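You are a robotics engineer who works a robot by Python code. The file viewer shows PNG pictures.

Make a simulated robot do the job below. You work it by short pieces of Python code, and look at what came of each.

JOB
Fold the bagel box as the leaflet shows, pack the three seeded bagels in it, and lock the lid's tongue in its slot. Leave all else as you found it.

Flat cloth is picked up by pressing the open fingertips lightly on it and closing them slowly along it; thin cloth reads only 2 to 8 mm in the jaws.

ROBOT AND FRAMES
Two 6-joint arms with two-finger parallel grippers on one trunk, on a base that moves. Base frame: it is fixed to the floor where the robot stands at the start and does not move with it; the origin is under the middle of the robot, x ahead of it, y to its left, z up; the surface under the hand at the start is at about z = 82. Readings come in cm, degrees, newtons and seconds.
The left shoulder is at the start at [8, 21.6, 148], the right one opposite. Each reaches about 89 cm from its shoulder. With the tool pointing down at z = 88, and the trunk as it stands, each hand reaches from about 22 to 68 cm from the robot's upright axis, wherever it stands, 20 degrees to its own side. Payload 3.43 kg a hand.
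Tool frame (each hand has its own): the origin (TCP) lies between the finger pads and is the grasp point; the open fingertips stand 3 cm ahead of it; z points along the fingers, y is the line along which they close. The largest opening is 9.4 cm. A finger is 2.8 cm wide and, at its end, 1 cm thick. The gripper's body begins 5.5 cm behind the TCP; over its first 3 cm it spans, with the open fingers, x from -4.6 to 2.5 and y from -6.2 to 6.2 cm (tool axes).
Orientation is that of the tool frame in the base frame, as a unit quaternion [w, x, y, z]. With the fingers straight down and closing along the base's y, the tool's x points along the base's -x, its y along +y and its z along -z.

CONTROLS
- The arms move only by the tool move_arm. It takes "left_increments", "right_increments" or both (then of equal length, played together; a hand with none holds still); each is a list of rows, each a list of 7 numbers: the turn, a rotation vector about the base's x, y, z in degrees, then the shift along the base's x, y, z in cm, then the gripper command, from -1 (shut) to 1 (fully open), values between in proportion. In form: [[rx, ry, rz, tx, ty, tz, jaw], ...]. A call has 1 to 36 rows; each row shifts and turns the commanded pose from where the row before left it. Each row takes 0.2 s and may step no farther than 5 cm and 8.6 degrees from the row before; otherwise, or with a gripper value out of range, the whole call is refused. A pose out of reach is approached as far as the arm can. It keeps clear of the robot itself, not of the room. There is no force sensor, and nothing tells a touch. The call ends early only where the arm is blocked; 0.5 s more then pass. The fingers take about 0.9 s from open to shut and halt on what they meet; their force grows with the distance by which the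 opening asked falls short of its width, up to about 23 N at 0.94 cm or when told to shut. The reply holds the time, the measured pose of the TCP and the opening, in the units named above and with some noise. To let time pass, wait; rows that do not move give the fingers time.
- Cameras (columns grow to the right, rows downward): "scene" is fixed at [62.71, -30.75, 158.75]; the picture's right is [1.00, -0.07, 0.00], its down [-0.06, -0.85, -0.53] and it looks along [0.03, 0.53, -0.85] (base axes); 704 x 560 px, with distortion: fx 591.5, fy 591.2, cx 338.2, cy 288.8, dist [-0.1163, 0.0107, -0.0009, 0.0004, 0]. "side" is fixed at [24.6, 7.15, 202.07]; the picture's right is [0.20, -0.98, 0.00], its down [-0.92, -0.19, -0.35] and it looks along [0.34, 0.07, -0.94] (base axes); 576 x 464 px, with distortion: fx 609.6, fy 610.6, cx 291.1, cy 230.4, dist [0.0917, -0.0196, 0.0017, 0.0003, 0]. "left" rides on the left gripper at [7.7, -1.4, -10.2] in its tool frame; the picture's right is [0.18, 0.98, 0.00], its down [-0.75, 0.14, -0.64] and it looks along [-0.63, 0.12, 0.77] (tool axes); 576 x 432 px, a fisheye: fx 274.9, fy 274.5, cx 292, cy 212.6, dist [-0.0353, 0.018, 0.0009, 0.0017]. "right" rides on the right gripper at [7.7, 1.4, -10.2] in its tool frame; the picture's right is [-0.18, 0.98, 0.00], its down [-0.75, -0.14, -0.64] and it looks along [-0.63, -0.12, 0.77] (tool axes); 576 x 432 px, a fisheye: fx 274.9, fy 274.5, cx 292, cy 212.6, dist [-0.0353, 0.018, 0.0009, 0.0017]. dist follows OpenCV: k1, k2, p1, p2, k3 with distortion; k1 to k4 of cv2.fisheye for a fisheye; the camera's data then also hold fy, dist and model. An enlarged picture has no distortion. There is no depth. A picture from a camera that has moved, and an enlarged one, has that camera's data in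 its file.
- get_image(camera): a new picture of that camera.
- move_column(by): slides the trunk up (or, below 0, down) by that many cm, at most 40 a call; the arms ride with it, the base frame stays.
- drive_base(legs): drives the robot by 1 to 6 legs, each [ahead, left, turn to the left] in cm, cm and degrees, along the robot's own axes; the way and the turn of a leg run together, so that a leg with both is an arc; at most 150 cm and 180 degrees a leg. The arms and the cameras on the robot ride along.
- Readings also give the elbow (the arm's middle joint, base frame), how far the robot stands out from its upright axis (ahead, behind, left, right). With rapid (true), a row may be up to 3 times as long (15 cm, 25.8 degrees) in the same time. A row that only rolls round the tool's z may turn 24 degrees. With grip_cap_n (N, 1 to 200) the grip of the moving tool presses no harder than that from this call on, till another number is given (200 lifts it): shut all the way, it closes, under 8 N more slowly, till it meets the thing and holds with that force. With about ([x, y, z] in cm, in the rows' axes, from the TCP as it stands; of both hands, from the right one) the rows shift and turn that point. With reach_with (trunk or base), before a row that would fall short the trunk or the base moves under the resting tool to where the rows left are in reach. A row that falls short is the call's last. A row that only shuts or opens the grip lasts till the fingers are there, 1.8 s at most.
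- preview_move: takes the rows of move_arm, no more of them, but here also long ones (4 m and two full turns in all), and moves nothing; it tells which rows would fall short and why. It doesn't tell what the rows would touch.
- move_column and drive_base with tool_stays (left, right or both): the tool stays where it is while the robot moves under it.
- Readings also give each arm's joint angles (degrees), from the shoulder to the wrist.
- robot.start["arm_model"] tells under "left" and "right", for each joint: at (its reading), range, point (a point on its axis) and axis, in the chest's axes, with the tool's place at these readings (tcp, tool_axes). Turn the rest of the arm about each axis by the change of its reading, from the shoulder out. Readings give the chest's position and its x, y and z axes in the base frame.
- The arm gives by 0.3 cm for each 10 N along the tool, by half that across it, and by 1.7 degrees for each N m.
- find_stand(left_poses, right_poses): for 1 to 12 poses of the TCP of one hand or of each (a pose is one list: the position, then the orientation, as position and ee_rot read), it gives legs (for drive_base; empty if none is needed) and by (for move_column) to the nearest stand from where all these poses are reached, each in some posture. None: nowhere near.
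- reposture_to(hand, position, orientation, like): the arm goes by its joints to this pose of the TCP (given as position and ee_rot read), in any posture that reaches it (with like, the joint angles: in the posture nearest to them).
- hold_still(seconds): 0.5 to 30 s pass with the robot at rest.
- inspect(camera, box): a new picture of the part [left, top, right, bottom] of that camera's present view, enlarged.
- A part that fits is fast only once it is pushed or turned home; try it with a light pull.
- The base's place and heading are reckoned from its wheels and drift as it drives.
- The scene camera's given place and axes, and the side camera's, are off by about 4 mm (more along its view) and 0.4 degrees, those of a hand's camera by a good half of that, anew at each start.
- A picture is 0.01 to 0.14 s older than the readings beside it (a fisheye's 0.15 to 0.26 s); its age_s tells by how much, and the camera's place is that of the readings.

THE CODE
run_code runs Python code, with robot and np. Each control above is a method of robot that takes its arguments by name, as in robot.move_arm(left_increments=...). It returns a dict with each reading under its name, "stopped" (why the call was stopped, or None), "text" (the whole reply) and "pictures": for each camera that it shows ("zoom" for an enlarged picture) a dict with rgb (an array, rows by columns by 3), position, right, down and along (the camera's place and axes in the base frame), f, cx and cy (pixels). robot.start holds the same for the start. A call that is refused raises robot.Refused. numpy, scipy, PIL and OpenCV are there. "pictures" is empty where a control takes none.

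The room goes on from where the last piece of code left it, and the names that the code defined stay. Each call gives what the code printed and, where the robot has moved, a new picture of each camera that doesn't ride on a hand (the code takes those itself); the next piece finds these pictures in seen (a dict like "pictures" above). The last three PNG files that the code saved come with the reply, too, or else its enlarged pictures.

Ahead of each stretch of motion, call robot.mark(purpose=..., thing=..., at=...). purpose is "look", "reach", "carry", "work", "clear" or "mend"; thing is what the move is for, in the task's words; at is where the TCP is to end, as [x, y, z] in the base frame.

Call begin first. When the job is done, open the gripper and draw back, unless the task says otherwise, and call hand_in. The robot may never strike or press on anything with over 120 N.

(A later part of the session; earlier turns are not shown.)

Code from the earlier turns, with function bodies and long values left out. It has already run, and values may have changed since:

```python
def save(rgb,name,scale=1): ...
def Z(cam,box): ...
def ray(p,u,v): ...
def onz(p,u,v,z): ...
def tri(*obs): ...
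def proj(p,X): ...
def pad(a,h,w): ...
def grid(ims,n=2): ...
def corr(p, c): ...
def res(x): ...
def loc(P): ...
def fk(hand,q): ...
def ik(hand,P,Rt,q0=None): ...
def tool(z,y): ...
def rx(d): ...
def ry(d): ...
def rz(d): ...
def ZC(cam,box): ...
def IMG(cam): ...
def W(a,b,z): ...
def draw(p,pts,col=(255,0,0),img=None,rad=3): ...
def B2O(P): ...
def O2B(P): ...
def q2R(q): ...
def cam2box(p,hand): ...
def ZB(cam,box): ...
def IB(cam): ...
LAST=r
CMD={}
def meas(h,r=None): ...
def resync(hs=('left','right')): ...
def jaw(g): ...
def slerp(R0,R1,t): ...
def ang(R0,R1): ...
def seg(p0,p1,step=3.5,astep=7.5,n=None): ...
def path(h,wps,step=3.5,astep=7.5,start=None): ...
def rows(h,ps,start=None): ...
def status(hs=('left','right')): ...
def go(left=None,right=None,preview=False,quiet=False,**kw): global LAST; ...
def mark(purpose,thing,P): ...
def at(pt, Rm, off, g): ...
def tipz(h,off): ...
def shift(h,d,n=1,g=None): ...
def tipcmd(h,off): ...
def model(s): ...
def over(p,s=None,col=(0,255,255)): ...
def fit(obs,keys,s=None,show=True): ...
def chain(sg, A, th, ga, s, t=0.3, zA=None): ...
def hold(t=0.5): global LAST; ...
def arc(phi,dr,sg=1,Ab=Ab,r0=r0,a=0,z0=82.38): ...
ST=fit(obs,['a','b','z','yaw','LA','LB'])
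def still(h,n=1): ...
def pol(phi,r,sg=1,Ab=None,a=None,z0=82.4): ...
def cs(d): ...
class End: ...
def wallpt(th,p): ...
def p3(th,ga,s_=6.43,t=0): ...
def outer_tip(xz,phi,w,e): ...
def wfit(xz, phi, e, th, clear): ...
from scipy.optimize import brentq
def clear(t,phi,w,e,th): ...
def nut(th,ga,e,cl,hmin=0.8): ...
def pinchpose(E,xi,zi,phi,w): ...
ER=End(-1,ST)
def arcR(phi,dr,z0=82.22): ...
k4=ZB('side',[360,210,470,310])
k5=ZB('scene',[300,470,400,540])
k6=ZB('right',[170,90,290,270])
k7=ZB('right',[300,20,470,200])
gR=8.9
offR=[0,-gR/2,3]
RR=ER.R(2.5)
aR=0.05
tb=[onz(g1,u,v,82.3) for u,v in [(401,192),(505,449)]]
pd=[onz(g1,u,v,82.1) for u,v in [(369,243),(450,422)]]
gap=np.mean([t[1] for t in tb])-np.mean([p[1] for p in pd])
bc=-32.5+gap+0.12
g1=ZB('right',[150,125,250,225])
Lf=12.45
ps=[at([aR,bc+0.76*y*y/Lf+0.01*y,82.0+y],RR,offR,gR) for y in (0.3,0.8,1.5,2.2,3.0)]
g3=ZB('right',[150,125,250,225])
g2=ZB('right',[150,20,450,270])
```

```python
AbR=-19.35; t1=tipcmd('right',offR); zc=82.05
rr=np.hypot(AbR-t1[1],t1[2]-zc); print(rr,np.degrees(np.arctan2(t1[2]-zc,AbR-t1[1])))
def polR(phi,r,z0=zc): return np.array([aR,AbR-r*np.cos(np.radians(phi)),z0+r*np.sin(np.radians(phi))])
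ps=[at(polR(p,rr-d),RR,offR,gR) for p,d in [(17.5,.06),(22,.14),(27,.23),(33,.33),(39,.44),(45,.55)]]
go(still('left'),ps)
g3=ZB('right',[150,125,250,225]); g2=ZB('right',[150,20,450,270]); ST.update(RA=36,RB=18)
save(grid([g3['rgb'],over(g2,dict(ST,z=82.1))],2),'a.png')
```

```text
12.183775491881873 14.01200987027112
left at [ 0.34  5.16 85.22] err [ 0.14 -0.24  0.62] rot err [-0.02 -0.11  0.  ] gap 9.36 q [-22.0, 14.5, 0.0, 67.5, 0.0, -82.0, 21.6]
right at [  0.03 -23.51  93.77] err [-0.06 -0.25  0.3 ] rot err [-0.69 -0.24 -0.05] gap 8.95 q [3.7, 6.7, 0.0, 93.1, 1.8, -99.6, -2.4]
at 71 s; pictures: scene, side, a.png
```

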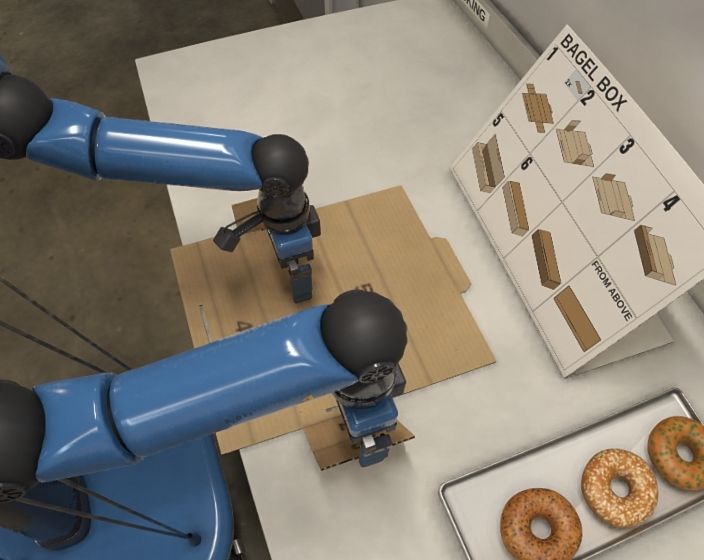

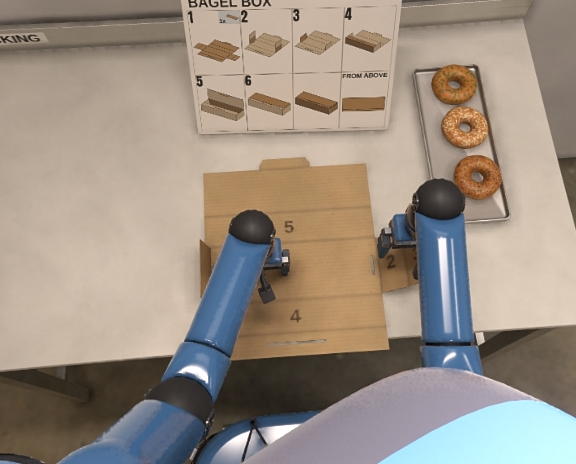

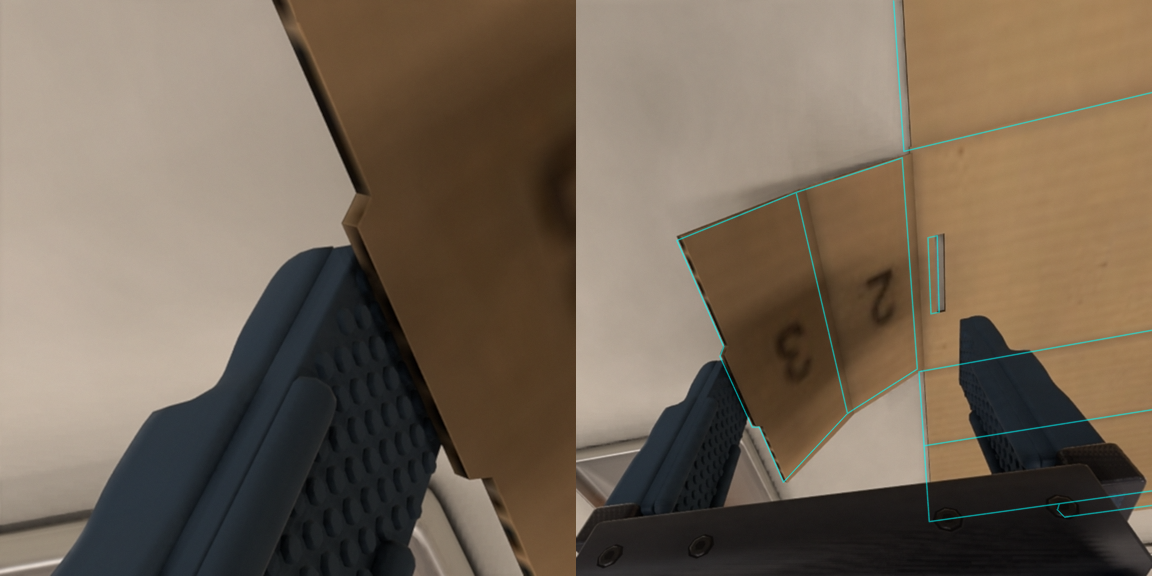

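```python
ST.update(b=-1.3,a=0.1); ER=End(-1,ST); print(ER.A)
def opol(E,p,r_,t,g): return E.outer(r_*cs(p)+[0,0.13],t,g,0.1)
ps=[opol(ER,p,r_,t,g) for p,r_,t,g in [(49,11.3,6,8.7),(55,10.8,10,8.3),(62,10.2,12,7.6),(71,9.8,12,6.8),(82,9.6,9,6),(94,9.6,5,5.2),(107,9.6,2,4.4),(120,9.6,0,3.8),(131,9.6,0,3.8),(142,9.6,0,3.8),(151,9.6,0,3.8),(158,9.6,0,3.8)]]
print(CMD['right'][0],ps[0][0])
mark('work','right end wall of the box',ps[-1][0])
go(still('left'),ps); hold(1.0)
g2=ZB('right',[150,20,450,280]); a1=[over(g2,dict(ST,RA=156,RB=9))]
ps=[opol(ER,p,r_,t,g) for p,r_,t,g in [(146,9.7,2,4),(130,9.7,7,4.6),(112,9.6,14,6),(96,9.0,21,7.6),(82,8.0,28,9.0),(72,6.8,35,9.4),(70,5.6,42,9.4)]]
go(still('left'),ps); hold()
g3=ZB('right',[130,20,430,300]); k4=ZB('side',[340,210,450,310]); z2=ZB('scene',[280,350,430,480]); ST.update(RA=85,RB=2)
save(grid(a1+[over(g3),over(k4),over(z2)]),'a.png')
```

```text
[ -0.02 -19.1   82.27]
[  0.09 -23.26  93.47] [ -0.05 -22.49  94.27]
left at [ 0.34  5.16 85.22] err [ 0.14 -0.24  0.62] rot err [-0.02 -0.11  0.  ] gap 9.36 q [-22.0, 14.5, 0.0, 67.5, 0.0, -82.0, 21.7]
right at [-0.17 -8.34 88.86] err [-0.22 -0.04 -0.04] rot err [-0.28 -0.31 -0.07] gap 3.76 q [-18.6, 10.4, 0.0, 79.6, -0.3, -89.9, 19.4]
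left at [ 0.34  5.16 85.22] err [ 0.14 -0.24  0.62] rot err [-0.02 -0.11  0.  ] gap 9.36 q [-22.0, 14.5, 0.0, 67.5, 0.0, -82.0, 21.6]
right at [ -0.12 -19.45  93.  ] err [-0.09  0.01  0.04] rot err [-0.17 -0.38 -0.2 ] gap 9.38 q [16.3, 9.3, 0.0, 79.0, 40.7, -98.8, -12.8]
at 78 s; pictures: scene, side, a.png
```

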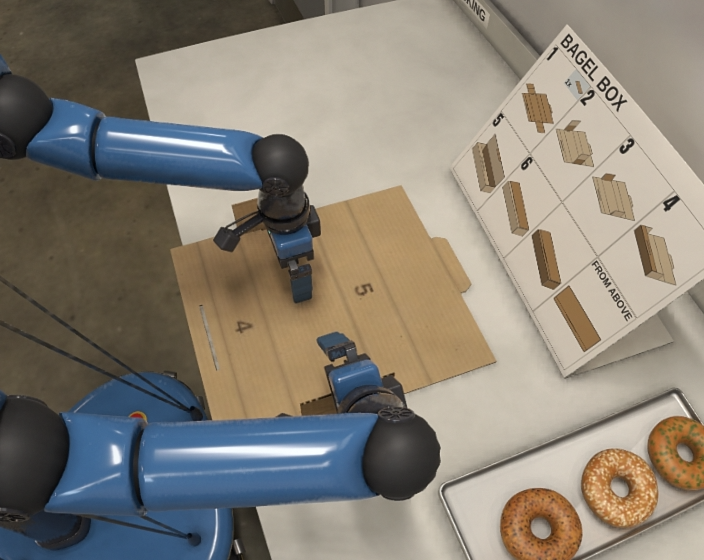

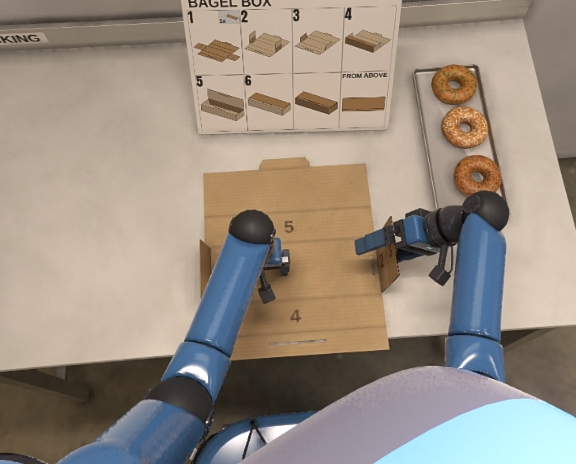

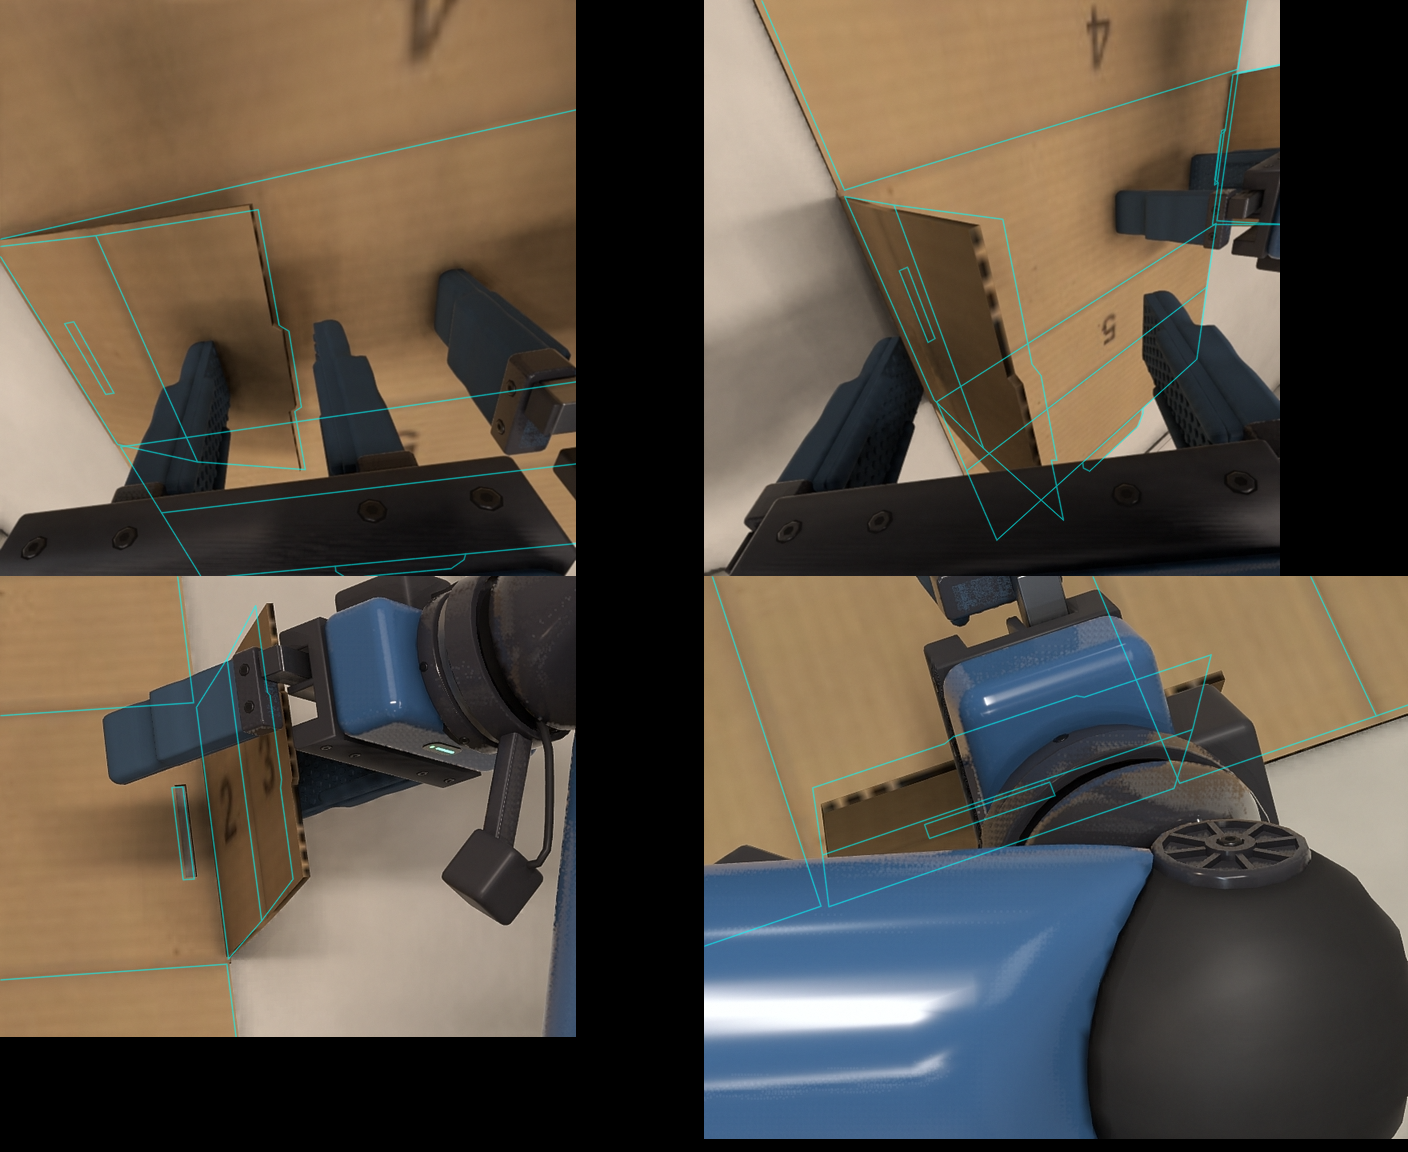

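```python
ST=fit([('RTf',g3,983-704,226),('RTf',k4,304,877-576),('RTb',k4,268,604-576),('RTf',z2,822-704,803-576),('RAf',k4,229,959-576),('Rsif',k4,183,879-576),('Rsob',k4,186,786-576),('F0r',g3,838-704,189)],['a','b','yaw','RA'],dict(ST,RB=1))
ER=End(-1,ST); TH=0.0
ps=[ER.outer(wallpt(82,4.8),46,9.4),ER.outer(wallpt(93,4.2),50,9.4),ER.outer(wallpt(104,3.75),53,9.4)]
th,ga,phi,c=112,1,55,0.5
t=p3(th,ga)+c*cs(180-phi); e=brentq(lambda e:clear(t,phi,9.4,e,th),-3,8); ps.append(ER.inner(t,phi,9.4,e)); print(e,outer_tip(t,phi,9.4,e))
mark('work','right inner end panel',ps[-1][0])
go(still('left'),ps); hold()
g3=ZB('right',[150,60,430,320]); k4=ZB('side',[340,210,450,310]); z2=ZB('scene',[280,330,430,460]); ST.update(RA=112,RB=1)
save(grid([over(g3),over(k4),over(z2)],3),'a.png',0.8)
```

```text
{'a': 0.14, 'b': -1.42, 'yaw': -0.51, 'RA': 83.65} res [0.02 0.05 0.02 0.11 0.07 0.1  0.05 0.15]
1.9395561076532184 [-1.28  3.17]
left at [ 0.35  5.16 85.22] err [ 0.15 -0.24  0.62] rot err [-0.02 -0.11  0.  ] gap 9.36 q [-22.0, 14.5, 0.0, 67.5, 0.0, -82.0, 21.6]
right at [ -0.22 -17.78  90.97] err [-0.22 -0.08 -0.04] rot err [ 0.01 -0.2  -0.27] gap 9.37 q [18.1, 12.2, 0.0, 65.0, 52.0, -96.0, -20.4]
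at 79 s; pictures: scene, side, a.png
```

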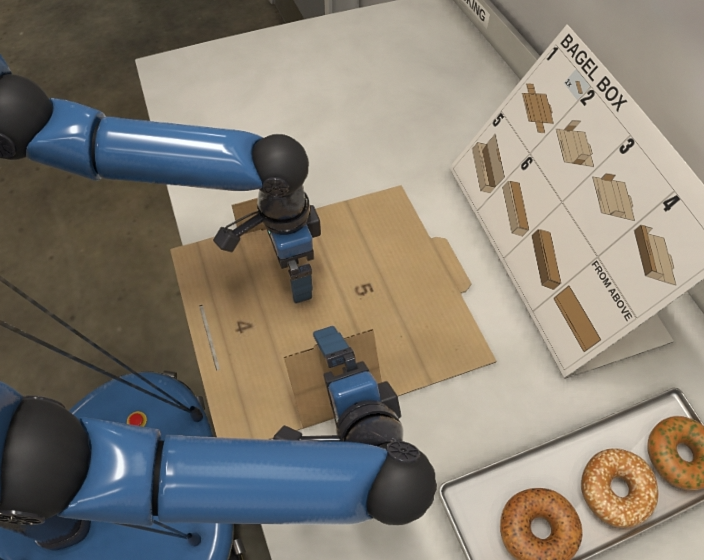

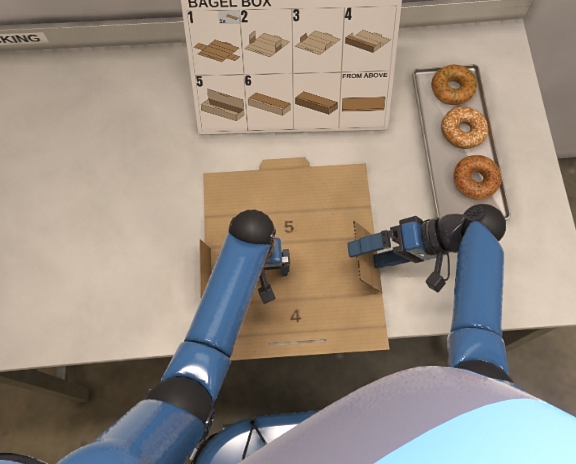

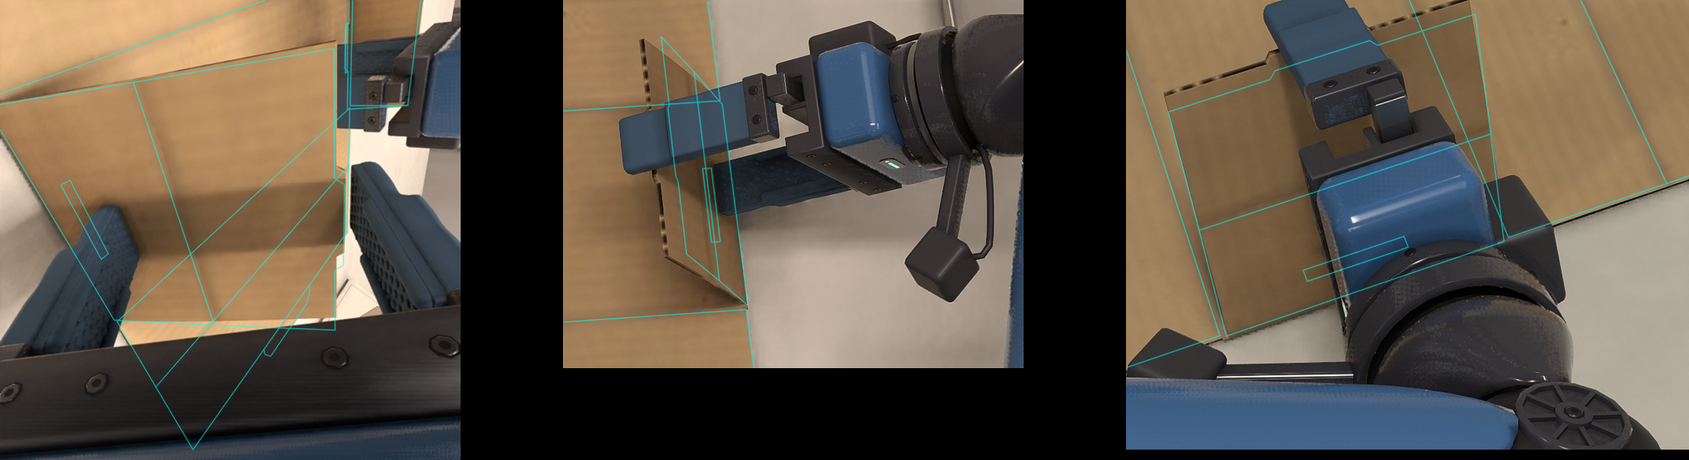

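```python
k=1/0.8
s_=fit([('RTf',k4,(665-563)*k,256*k),('RTb',k4,(640-563)*k,38*k),('RTf',z2,(1165-1126)*k,93*k),('RTf',g3,338*k,42*k)],['RA'])
P,Rm=meas('right'); M=model(s_)
for n in ('Rt1f','Rt1b','RBf','RAf'): print(n,M[n],'tool',Rm.T@(M[n]-P))
print(tri((k4,(665-563)*k,256*k),(z2,(1165-1126)*k,93*k),(g3,338*k,42*k)),M['RTf'])
k1=ZB('right',[290,130,400,240]); save(over(k1,s_),'a.png')
```

```text
{'RA': 117.06} res [0.1  0.15 0.13 0.16]
Rt1f [ -1.76 -13.4   93.38] tool [1.59 4.47 2.18]
Rt1b [  1.84 -13.43  93.38] tool [-2.01  4.47  2.2 ]
RBf [ -5.84 -16.39  87.7 ] tool [ 5.64 -1.92  2.93]
RAf [ -5.86 -19.16  82.27] tool [ 5.65 -7.96  3.77]
(array([ -5.73, -13.52,  93.21]), [0.05, 0.08, 0.06]) [ -5.81 -13.52  93.08]
at 79 s; pictures: a.png
```

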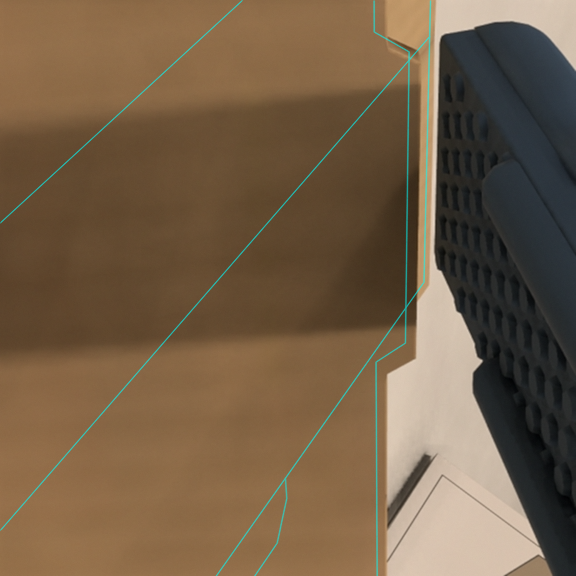

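```python
TH=0.27
c=CMD['right']; ps=[[c[0]+c[1]@np.array([0,-0.05,-0.15]),c[1],9.4],[c[0]+c[1]@np.array([0,-0.42,-0.13]),c[1],9.4]]
for th,ga,cl in [(109.5,13,0.05),(106.5,22,0.1),(103.5,30,0.1),(101.5,37,0.1)]:
    t=p3(th,ga); e=1.25; phi=brentq(lambda ph:clear(t,ph,9.4,e,th)-cl,0,80); ps.append(ER.inner(t,phi,9.4,e)); print(phi,ps[-1][0])
print(ps[0][0],ps[1][0])
go(still('left'),ps)
g3=ZB('right',[150,60,430,320]); k4=ZB('side',[330,210,440,310]); ST.update(RA=111,RB=15)
save(grid([over(g3),over(k4)]),'a.png')
```

```text
52.18961915689752 [ -0.   -17.99  90.8 ]
48.88593276074605 [ -0.   -17.89  90.76]
46.712064179626246 [ -0.   -17.86  90.64]
44.36799018210703 [  0.   -17.77  90.47]
[ -0.   -17.85  91.06] [ -0.   -18.04  90.74]
left at [ 0.35  5.16 85.22] err [ 0.15 -0.24  0.62] rot err [-0.02 -0.11  0.  ] gap 9.36 q [-22.0, 14.5, 0.0, 67.5, 0.0, -82.0, 21.6]
right at [ -0.17 -17.7   90.46] err [-0.17  0.07 -0.01] rot err [-0.27 -0.17 -0.15] gap 9.43 q [14.8, 9.7, 0.0, 72.7, 42.7, -94.0, -15.2]
at 81 s; pictures: scene, side, a.png
```

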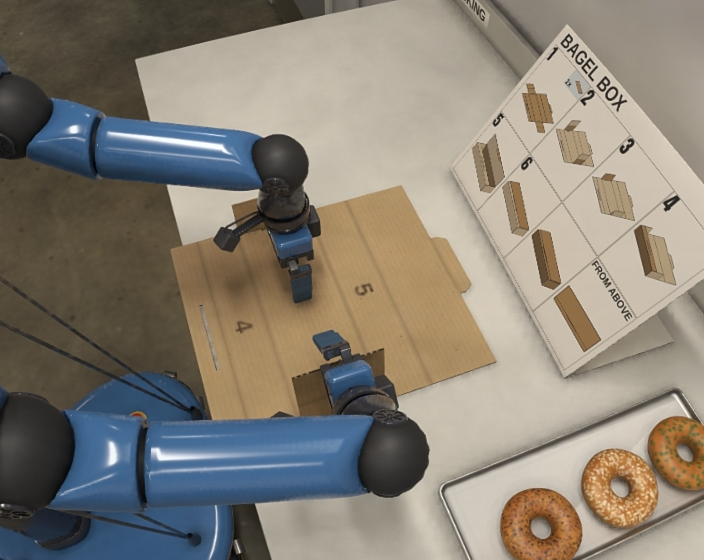

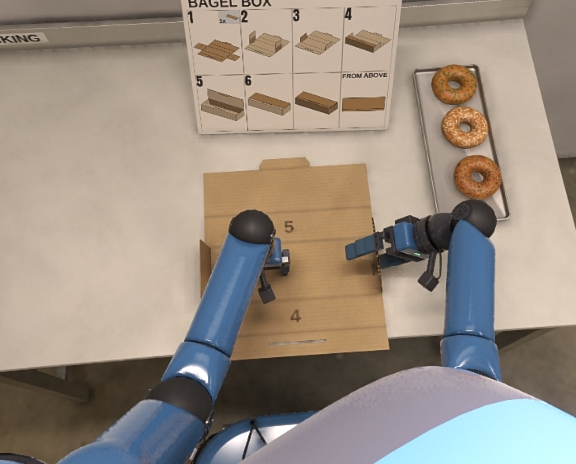

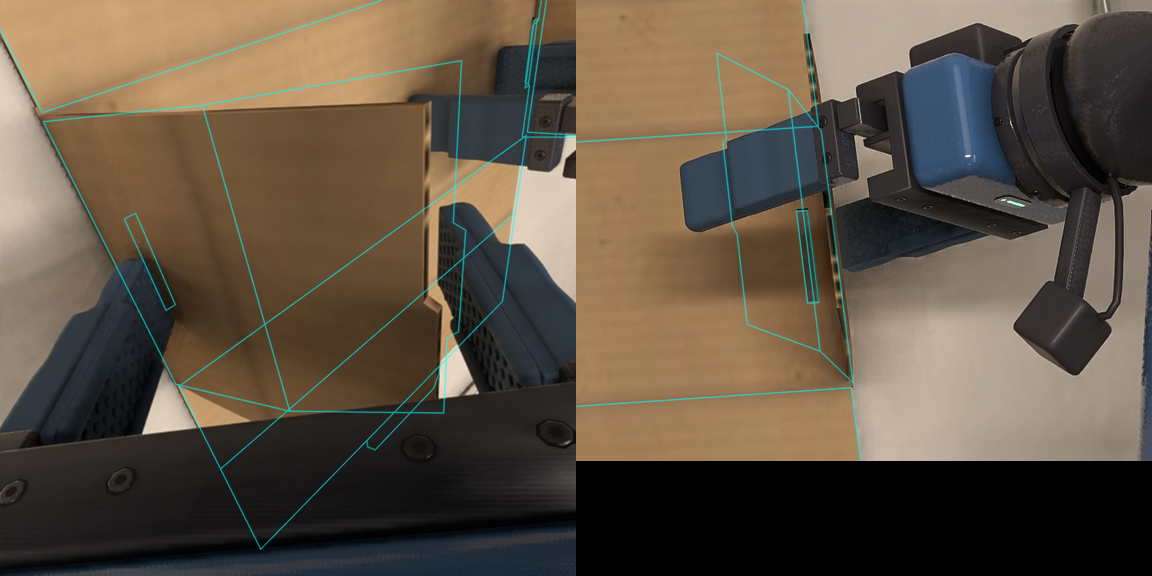

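```python
s_=fit([('RTf',g3,428,102),('RTb',k4,808-576,34),('Rt1f',g3,441,305)],['RA'],dict(ST,RB=1))
P,Rm=meas('right'); print(Rm.T@(model(s_)['Rt1f']-P))
R55=ER.R(55); Pseat=np.array([0,-17.85,91.06])
ps=[[np.array([0,-17.7,90.9]),ER.R(48),9.4],[np.array([0,-17.75,91.15]),ER.R(52),9.4],[Pseat+R55@np.array([0,0.1,0.02]),R55,9.4],[Pseat+R55@np.array([0,-0.3,0.05]),R55,9.4],[Pseat+R55@np.array([0,-0.7,0.1]),R55,9.4]]
mark('mend','right inner end panel',ps[-1][0])
go(still('left'),ps)
g3=ZB('right',[150,60,430,320]); k4=ZB('side',[330,210,440,310]); z2=ZB('scene',[270,300,420,440]); ST.update(RA=114,RB=4)
save(grid([over(g3),over(k4),over(z2)],3),'a.png',0.8)
```

```text
{'RA': 100.45} res [0.17 0.21 0.23]
[ 1.62  3.48 -2.35]
left at [ 0.35  5.16 85.22] err [ 0.15 -0.24  0.62] rot err [-0.02 -0.11  0.  ] gap 9.36 q [-22.0, 14.5, 0.0, 67.3, 0.0, -81.9, 21.7]
right at [ -0.13 -18.24  90.65] err [-0.13 -0.07  0.22] rot err [ 0.43 -0.16  0.04] gap 9.4 q [18.8, 13.1, 0.0, 62.7, 51.9, -96.1, -22.0]
at 82 s; pictures: scene, side, a.png
```

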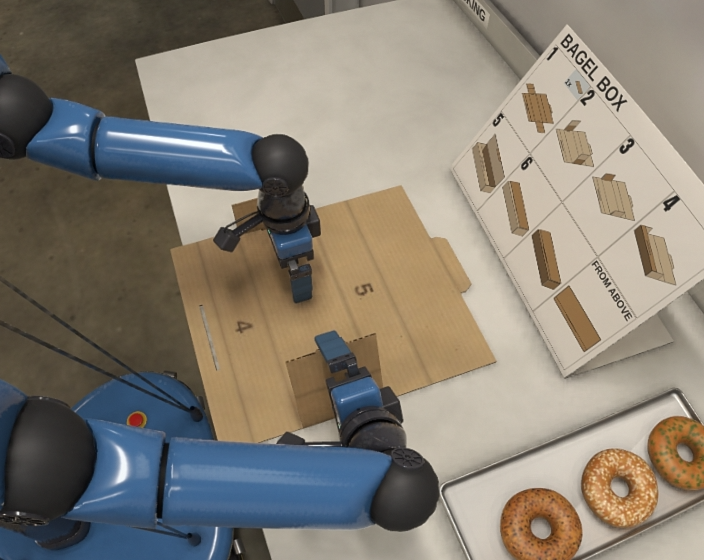

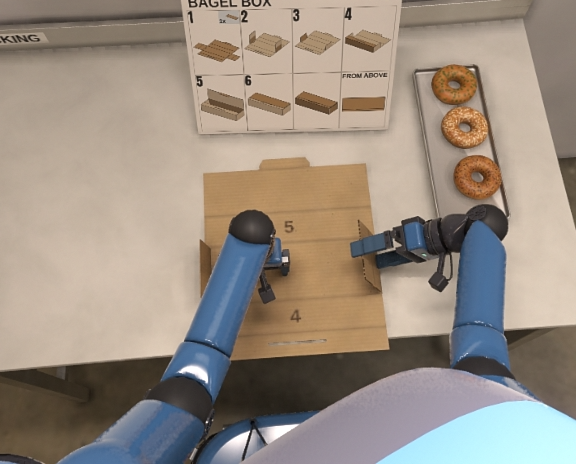

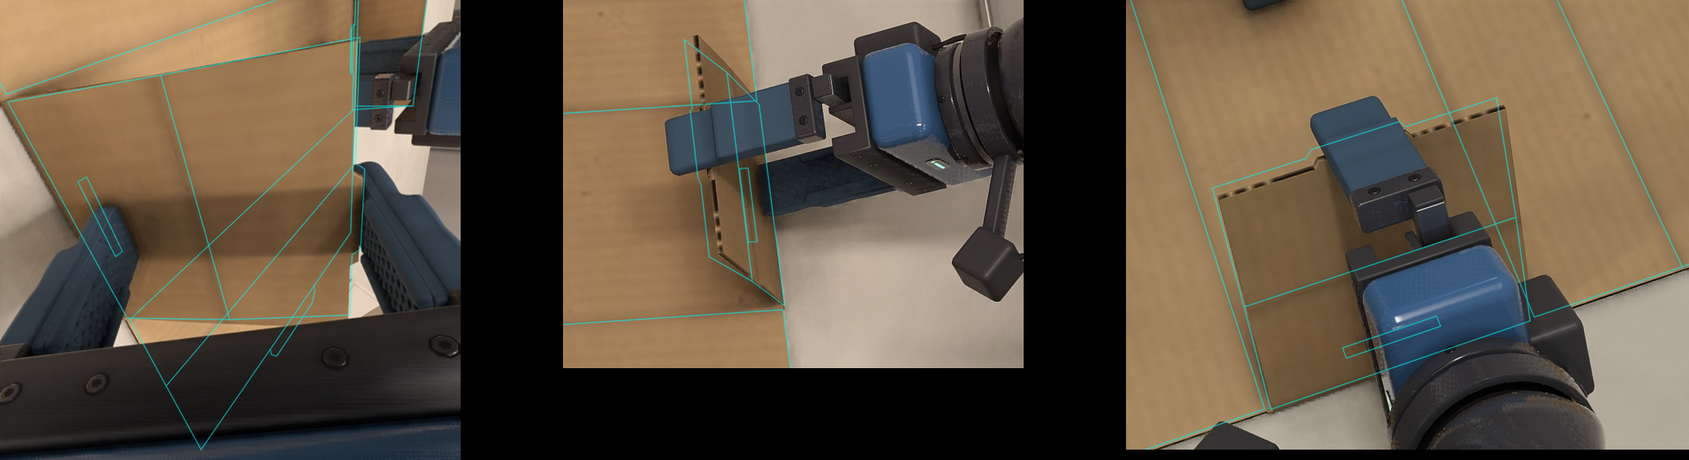

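```python
k1=ZB('side',[355,215,405,300]); k2=ZB('scene',[275,345,335,440]); k3=ZB('right',[140,60,380,160])
s_=dict(ST,RA=113,RB=0)
save(grid([over(k1,s_),over(k2,s_),over(k3,s_),k3['rgb']],2),'a.png')
```

```text
at 82 s; pictures: a.png
```

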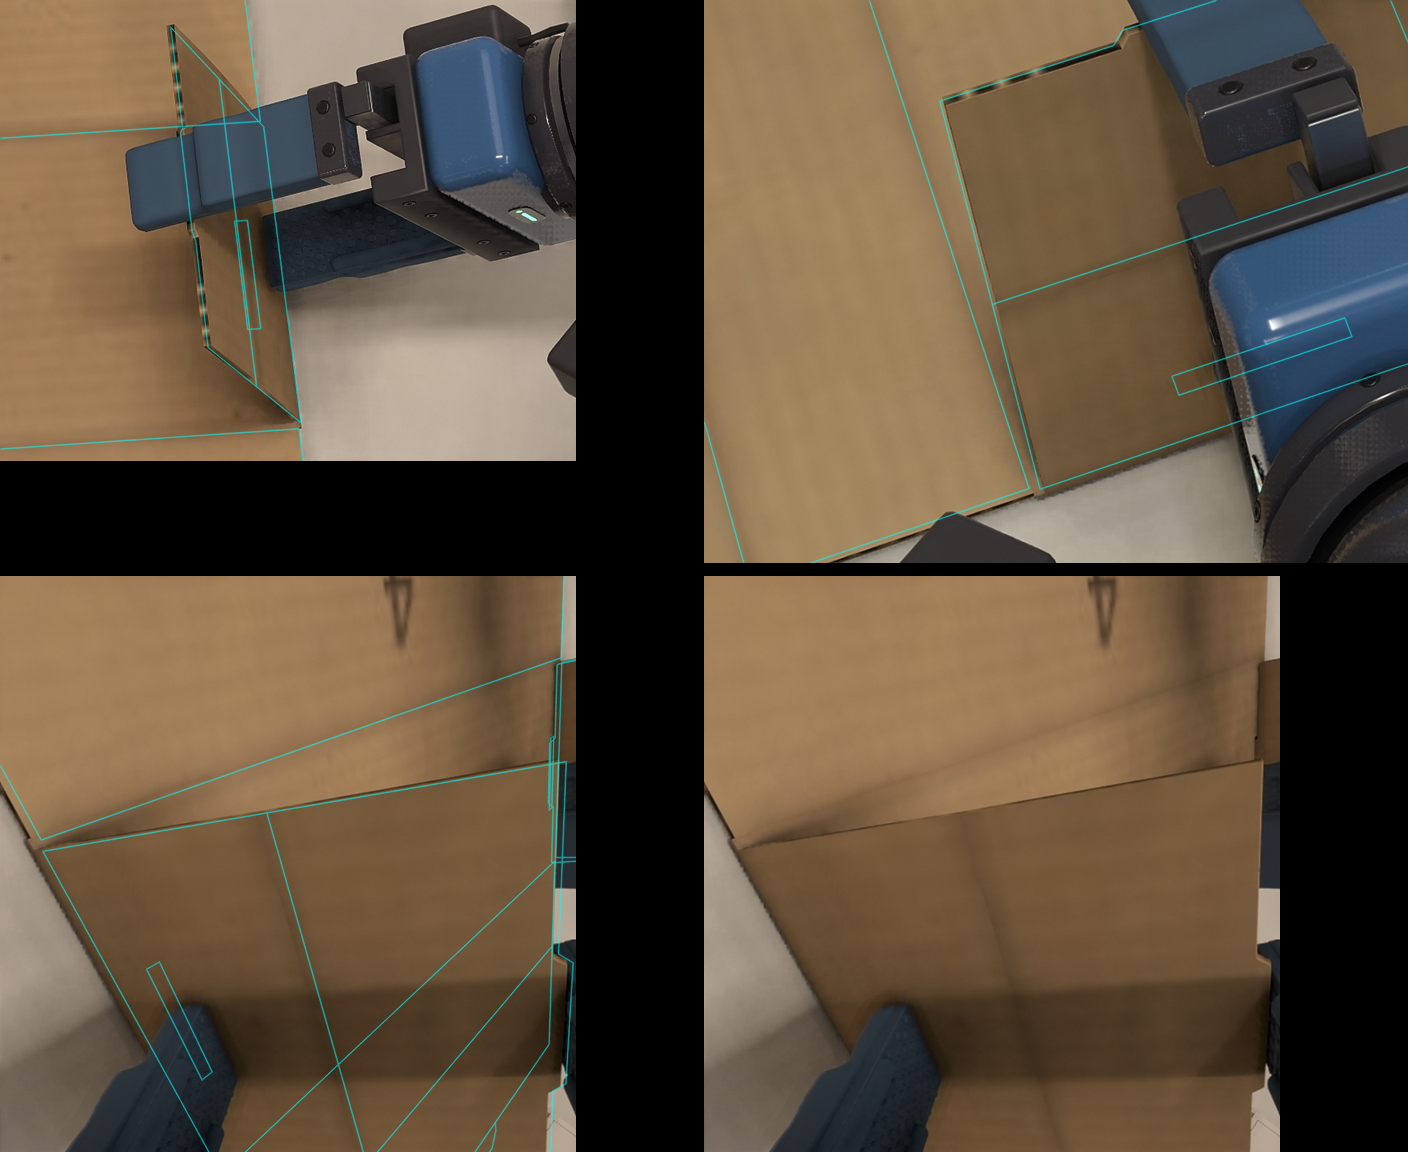

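```python
def toE(E,P): d=E.Rz.T@(np.array(P)-E.A); return np.array([E.sg*d[1],d[2]])
eR=1.55; Tv=toE(ER,tipcmd('right',[0,4.7,3-eR])); rv=np.linalg.norm(Tv); cv=np.degrees(np.arctan2(Tv[1],Tv[0])); print(Tv,rv,cv)
ps=[ER.inner((rv-d)*cs(cv+dl),ph,9.4,eR) for d,dl,ph in [(0.1,1.5,53),(0.25,3,50),(0.4,4.5,47),(0.55,6,44.5)]]
for p in ps: print(toE(ER,p[0]+p[1]@np.array([0,-4.7,3])))
mark('work','right inner end panel',ps[-1][0])
go(still('left'),ps)
k1=ZB('side',[340,215,410,300]); g3=ZB('right',[150,60,430,320]); ST.update(RA=110,RB=18)
save(grid([over(k1),over(g3)],2),'a.png')
```

```text
[-4.93 11.18] 12.21626096776466 113.79792390041202
[-0.76  2.51]
[-0.54  2.48]
[-0.32  2.47]
[-0.18  2.43]
left at [ 0.34  5.16 85.22] err [ 0.14 -0.24  0.62] rot err [-0.03 -0.23  0.  ] gap 9.36 q [-22.1, 14.6, 0.0, 67.2, 0.0, -81.8, 21.7]
right at [ -0.11 -17.48  90.66] err [-0.11  0.31  0.53] rot err [ 0.83 -0.22  0.15] gap 9.4 q [15.0, 10.2, 0.0, 71.9, 43.8, -94.3, -15.9]
at 83 s; pictures: scene, side, a.png
```

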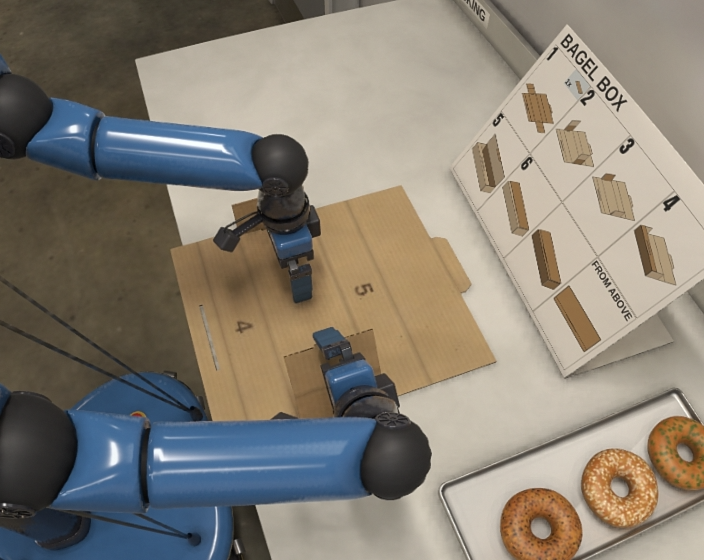

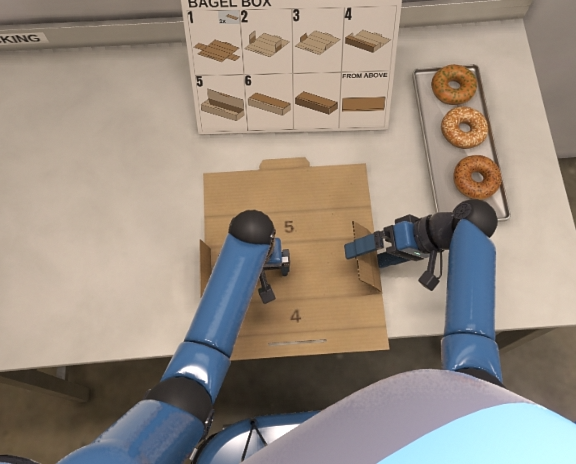

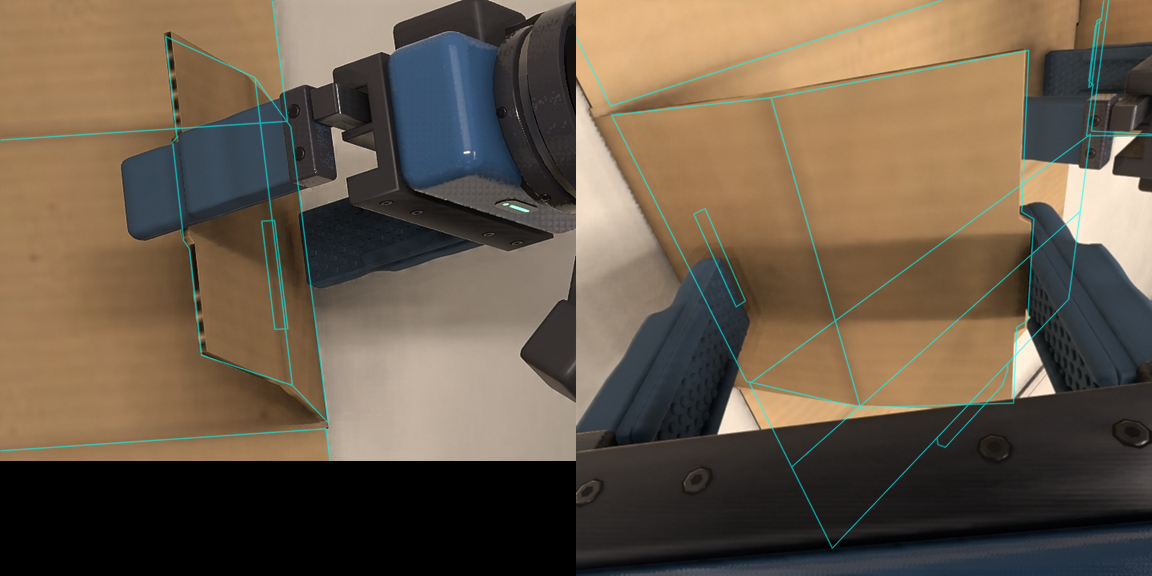

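```python
TH=0.15; ps=[]
for th,ga in [(99,47),(98,54),(97,62),(96,71),(95,80),(94,90),(93,100),(92,110)]:
    t,phi,w=nut(th,ga,1.5,0.1); ps.append(ER.inner(t,phi,w,1.5)); print(round(phi,1),round(w,2),t,outer_tip(t,phi,w,1.5))
for xi,zi,phi,w in [(-6.0,1.5,6,6.3),(-5.3,0.8,2,5.55),(-4.6,0.5,1,4.85),(-3.8,0.45,1,4.05),(-3.1,0.55,3,3.35),(-2.5,0.8,6,2.8),(-2.15,1.15,10,2.4),(-1.75,1.4,13,2.0)]:
    ps.append(pinchpose(ER,xi,zi,phi,w))
go(still('left'),ps); hold()
k1=ZB('right',[190,20,340,170]); g3=ZB('right',[245,110,345,210]); k4=ZB('side',[355,235,415,310]); ST.update(RA=82,RB=163)
save(grid([k1['rgb'],g3['rgb'],over(k4),k4['rgb']],2),'a.png')
```

```text
40.6 9.4 [-6.28  9.62] [-0.12  2.37]
38.0 9.4 [-6.53  9.06] [-0.04  2.09]
35.4 9.4 [-6.75  8.36] [0.04 1.69]
33.3 9.4 [-6.9   7.51] [0.14 1.1 ]
30.4 8.96 [-6.94  6.64] [0.03 0.81]
24.8 8.27 [-6.84  5.64] [0.04 0.81]
18.8 7.52 [-6.58  4.65] [0.06 0.81]
12.2 6.71 [-6.17  3.69] [0.07 0.8 ]
left at [ 0.35  5.15 85.22] err [ 0.15 -0.25  0.62] rot err [ 0.02  0.11 -0.11] gap 9.25 q [-22.0, 14.5, 0.0, 67.5, 0.1, -82.0, 21.6]
right at [ -0.3  -19.1   86.47] err [-0.29  0.02  0.1 ] rot err [-0.16 -0.12 -0.11] gap 2.08 q [3.1, 7.2, 0.0, 78.3, 13.0, -86.1, -3.1]
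at 88 s; pictures: scene, side, a.png
```

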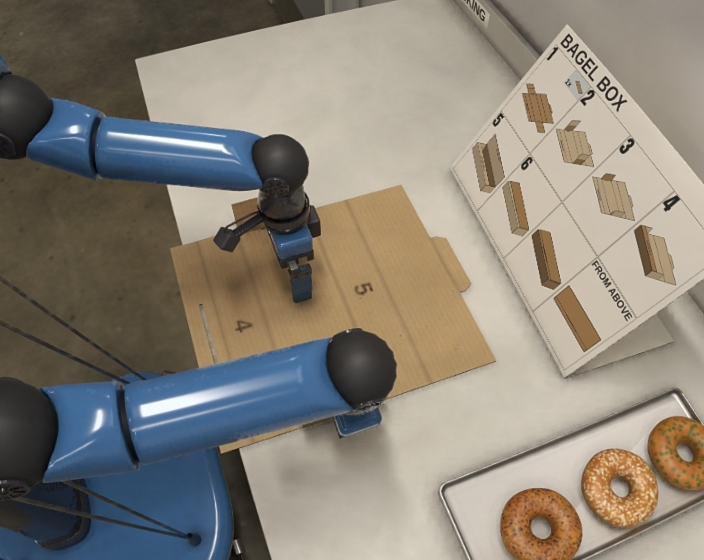

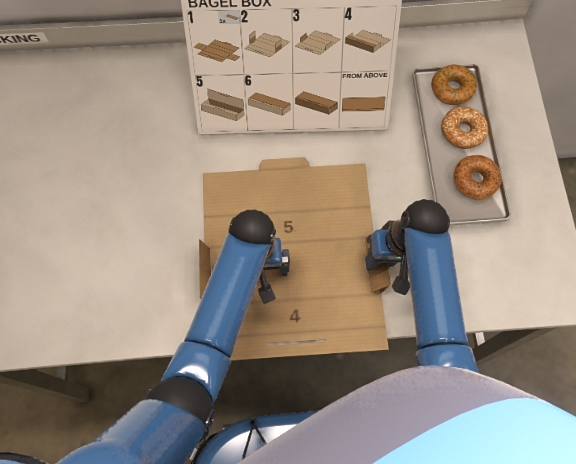

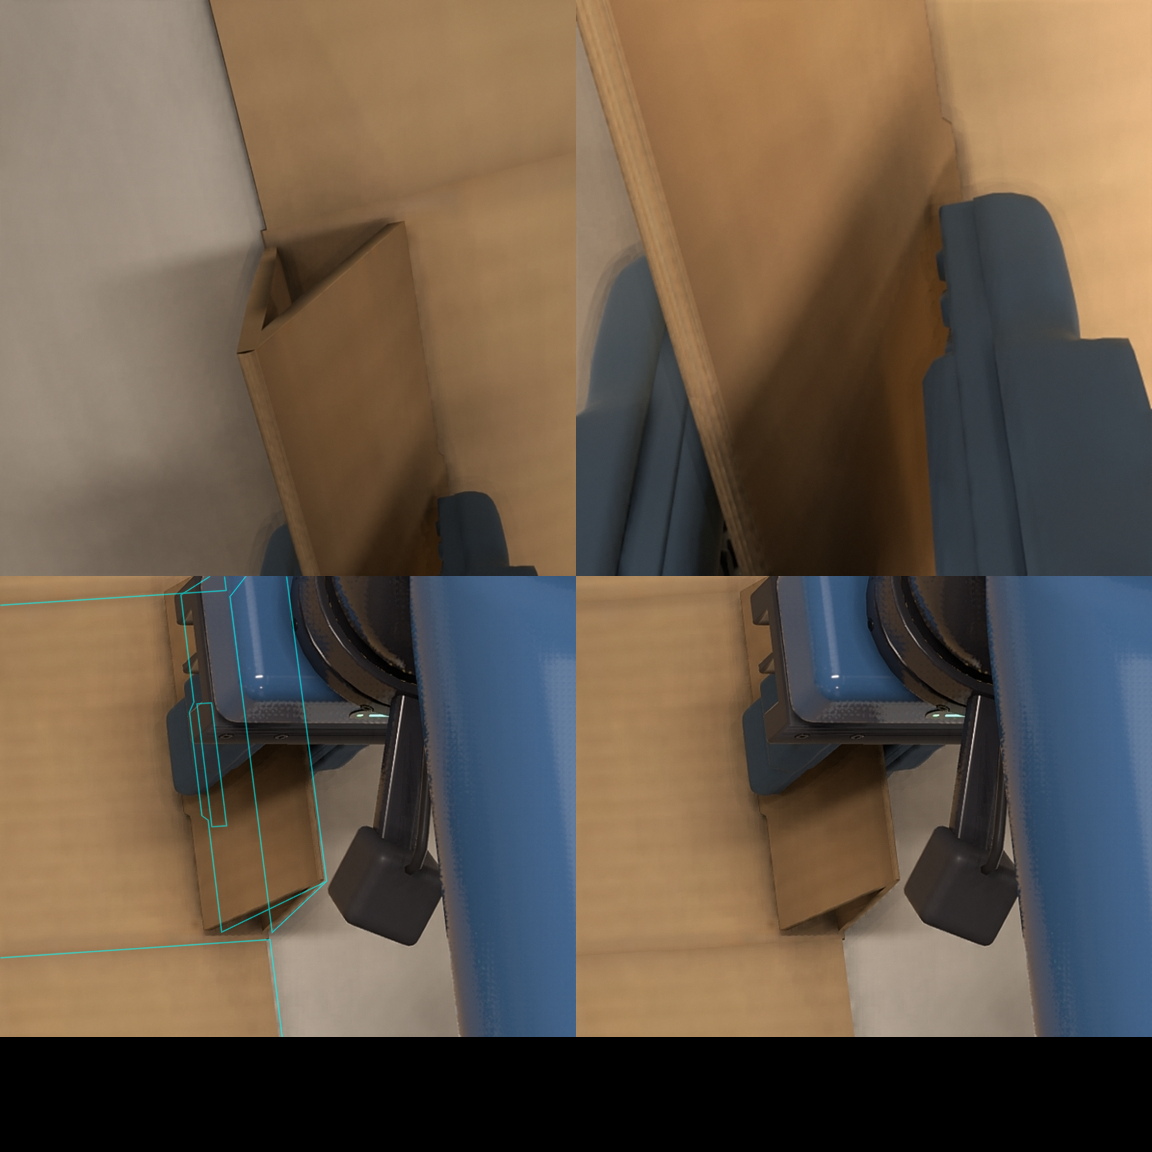

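```python
ps=[pinchpose(ER,xi,zi,13,2.0) for xi,zi in [(-1.6,1.33),(-1.47,1.24),(-1.35,1.14),(-1.23,1.03),(-1.13,0.92),(-1.05,0.8),(-1.0,0.7)]]
go(still('left'),ps); hold()
k1=ZB('right',[190,20,340,170]); g3=ZB('right',[245,110,345,210]); k4=ZB('side',[355,235,415,310]); ST.update(b=-1.3,RA=79,RB=168)
save(grid([k1['rgb'],g3['rgb'],over(k4),k4['rgb']],2),'a.png')
```

```text
left at [ 0.35  5.15 85.22] err [ 0.15 -0.25  0.62] rot err [ 0.    0.   -0.11] gap 9.25 q [-22.0, 14.5, 0.0, 67.4, 0.0, -81.9, 21.6]
right at [ -0.33 -19.84  85.83] err [-0.31  0.03  0.16] rot err [-0.03 -0.14 -0.09] gap 2.01 q [4.2, 7.6, 0.0, 76.6, 13.2, -85.1, -4.5]
at 90 s; pictures: scene, side, a.png
```

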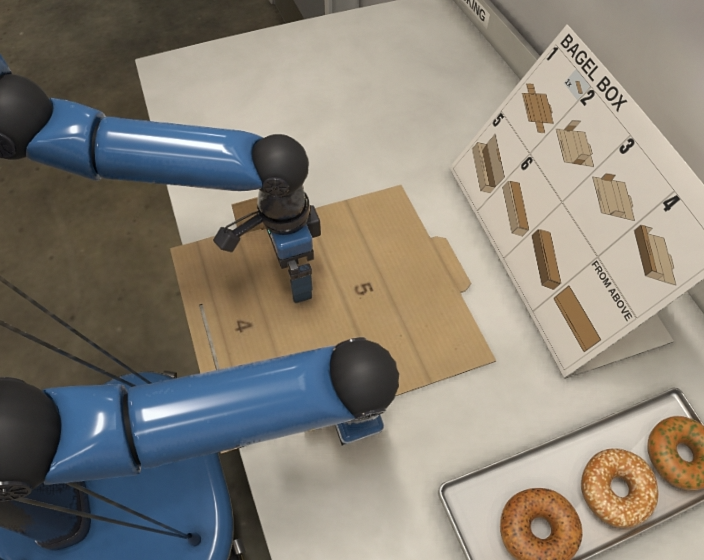

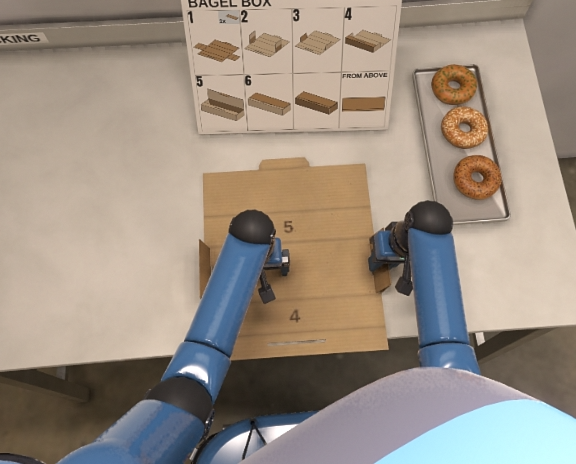

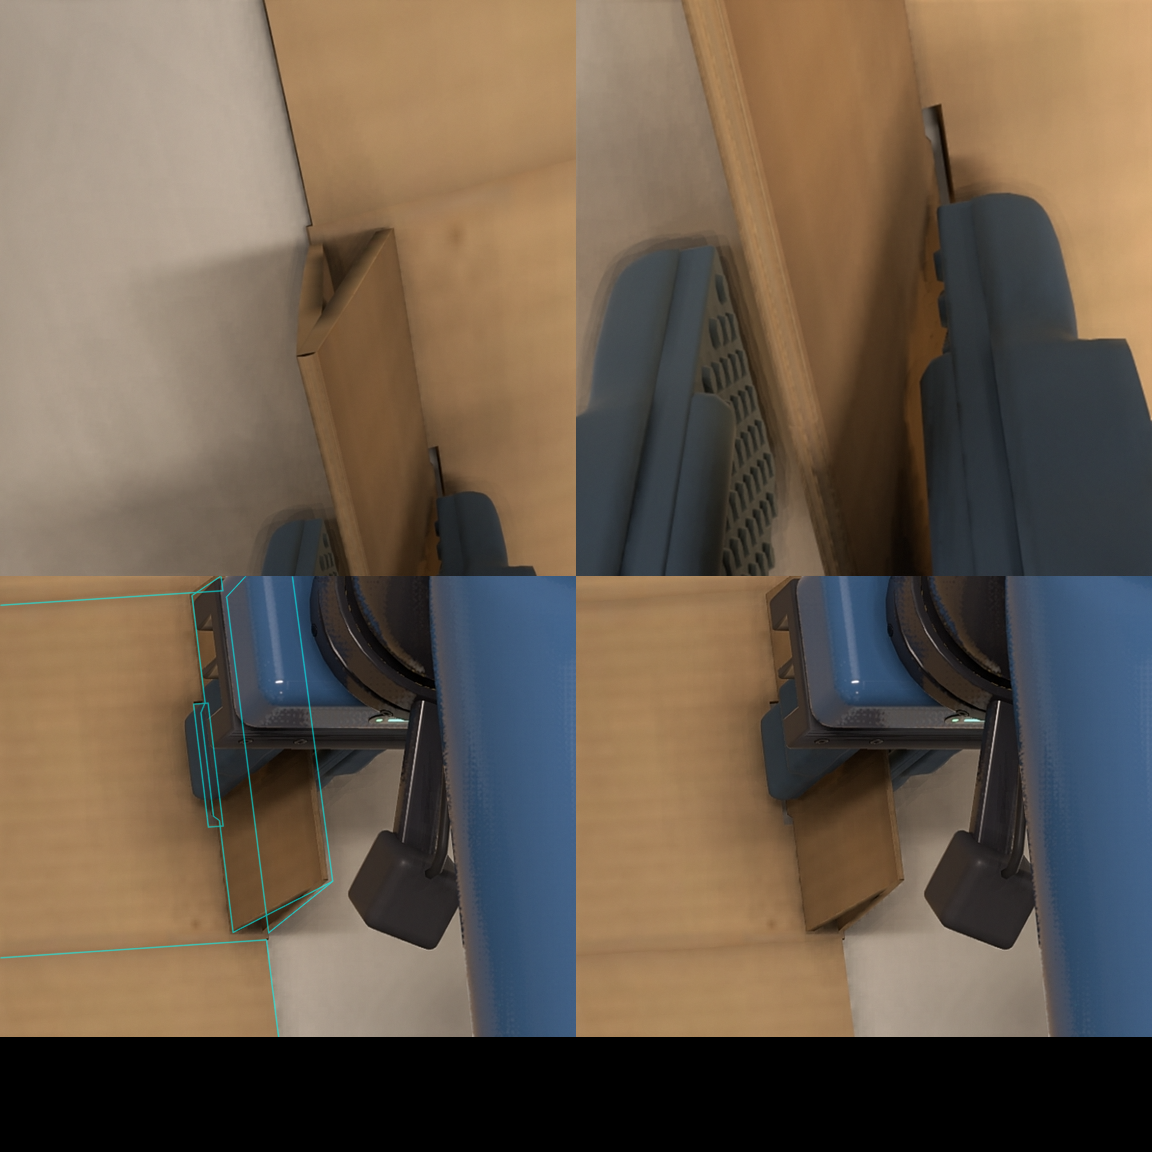

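```python
ps=[pinchpose(ER,xi,zi,ph,2.0) for xi,zi,ph in [(-0.96,0.62,10),(-0.97,0.55,7),(-1.0,0.5,4),(-1.05,0.46,1),(-1.13,0.44,-2),(-1.3,0.42,-3),(-1.47,0.42,-4),(-1.6,0.42,-4.5)]]
go(still('left'),ps); hold()
k1=ZB('right',[190,20,340,170]); g3=ZB('right',[245,110,345,210]); k4=ZB('scene',[290,360,400,450]); k5=ZB('left',[0,60,160,220]); ST.update(RA=89,RB=168)
save(grid([k1['rgb'],g3['rgb'],over(k4),k5['rgb']],2),'a.png')
```

```text
left at [ 0.35  5.15 85.22] err [ 0.15 -0.25  0.62] rot err [ 0.    0.   -0.11] gap 9.25 q [-21.9, 14.5, 0.0, 67.5, 0.0, -81.9, 21.5]
right at [ -0.33 -18.56  85.69] err [-0.32 -0.18 -0.07] rot err [ 0.2  -0.11 -0.05] gap 2.03 q [-6.6, 8.0, 0.0, 77.1, -4.3, -85.7, 7.9]
at 93 s; pictures: scene, side, a.png
```

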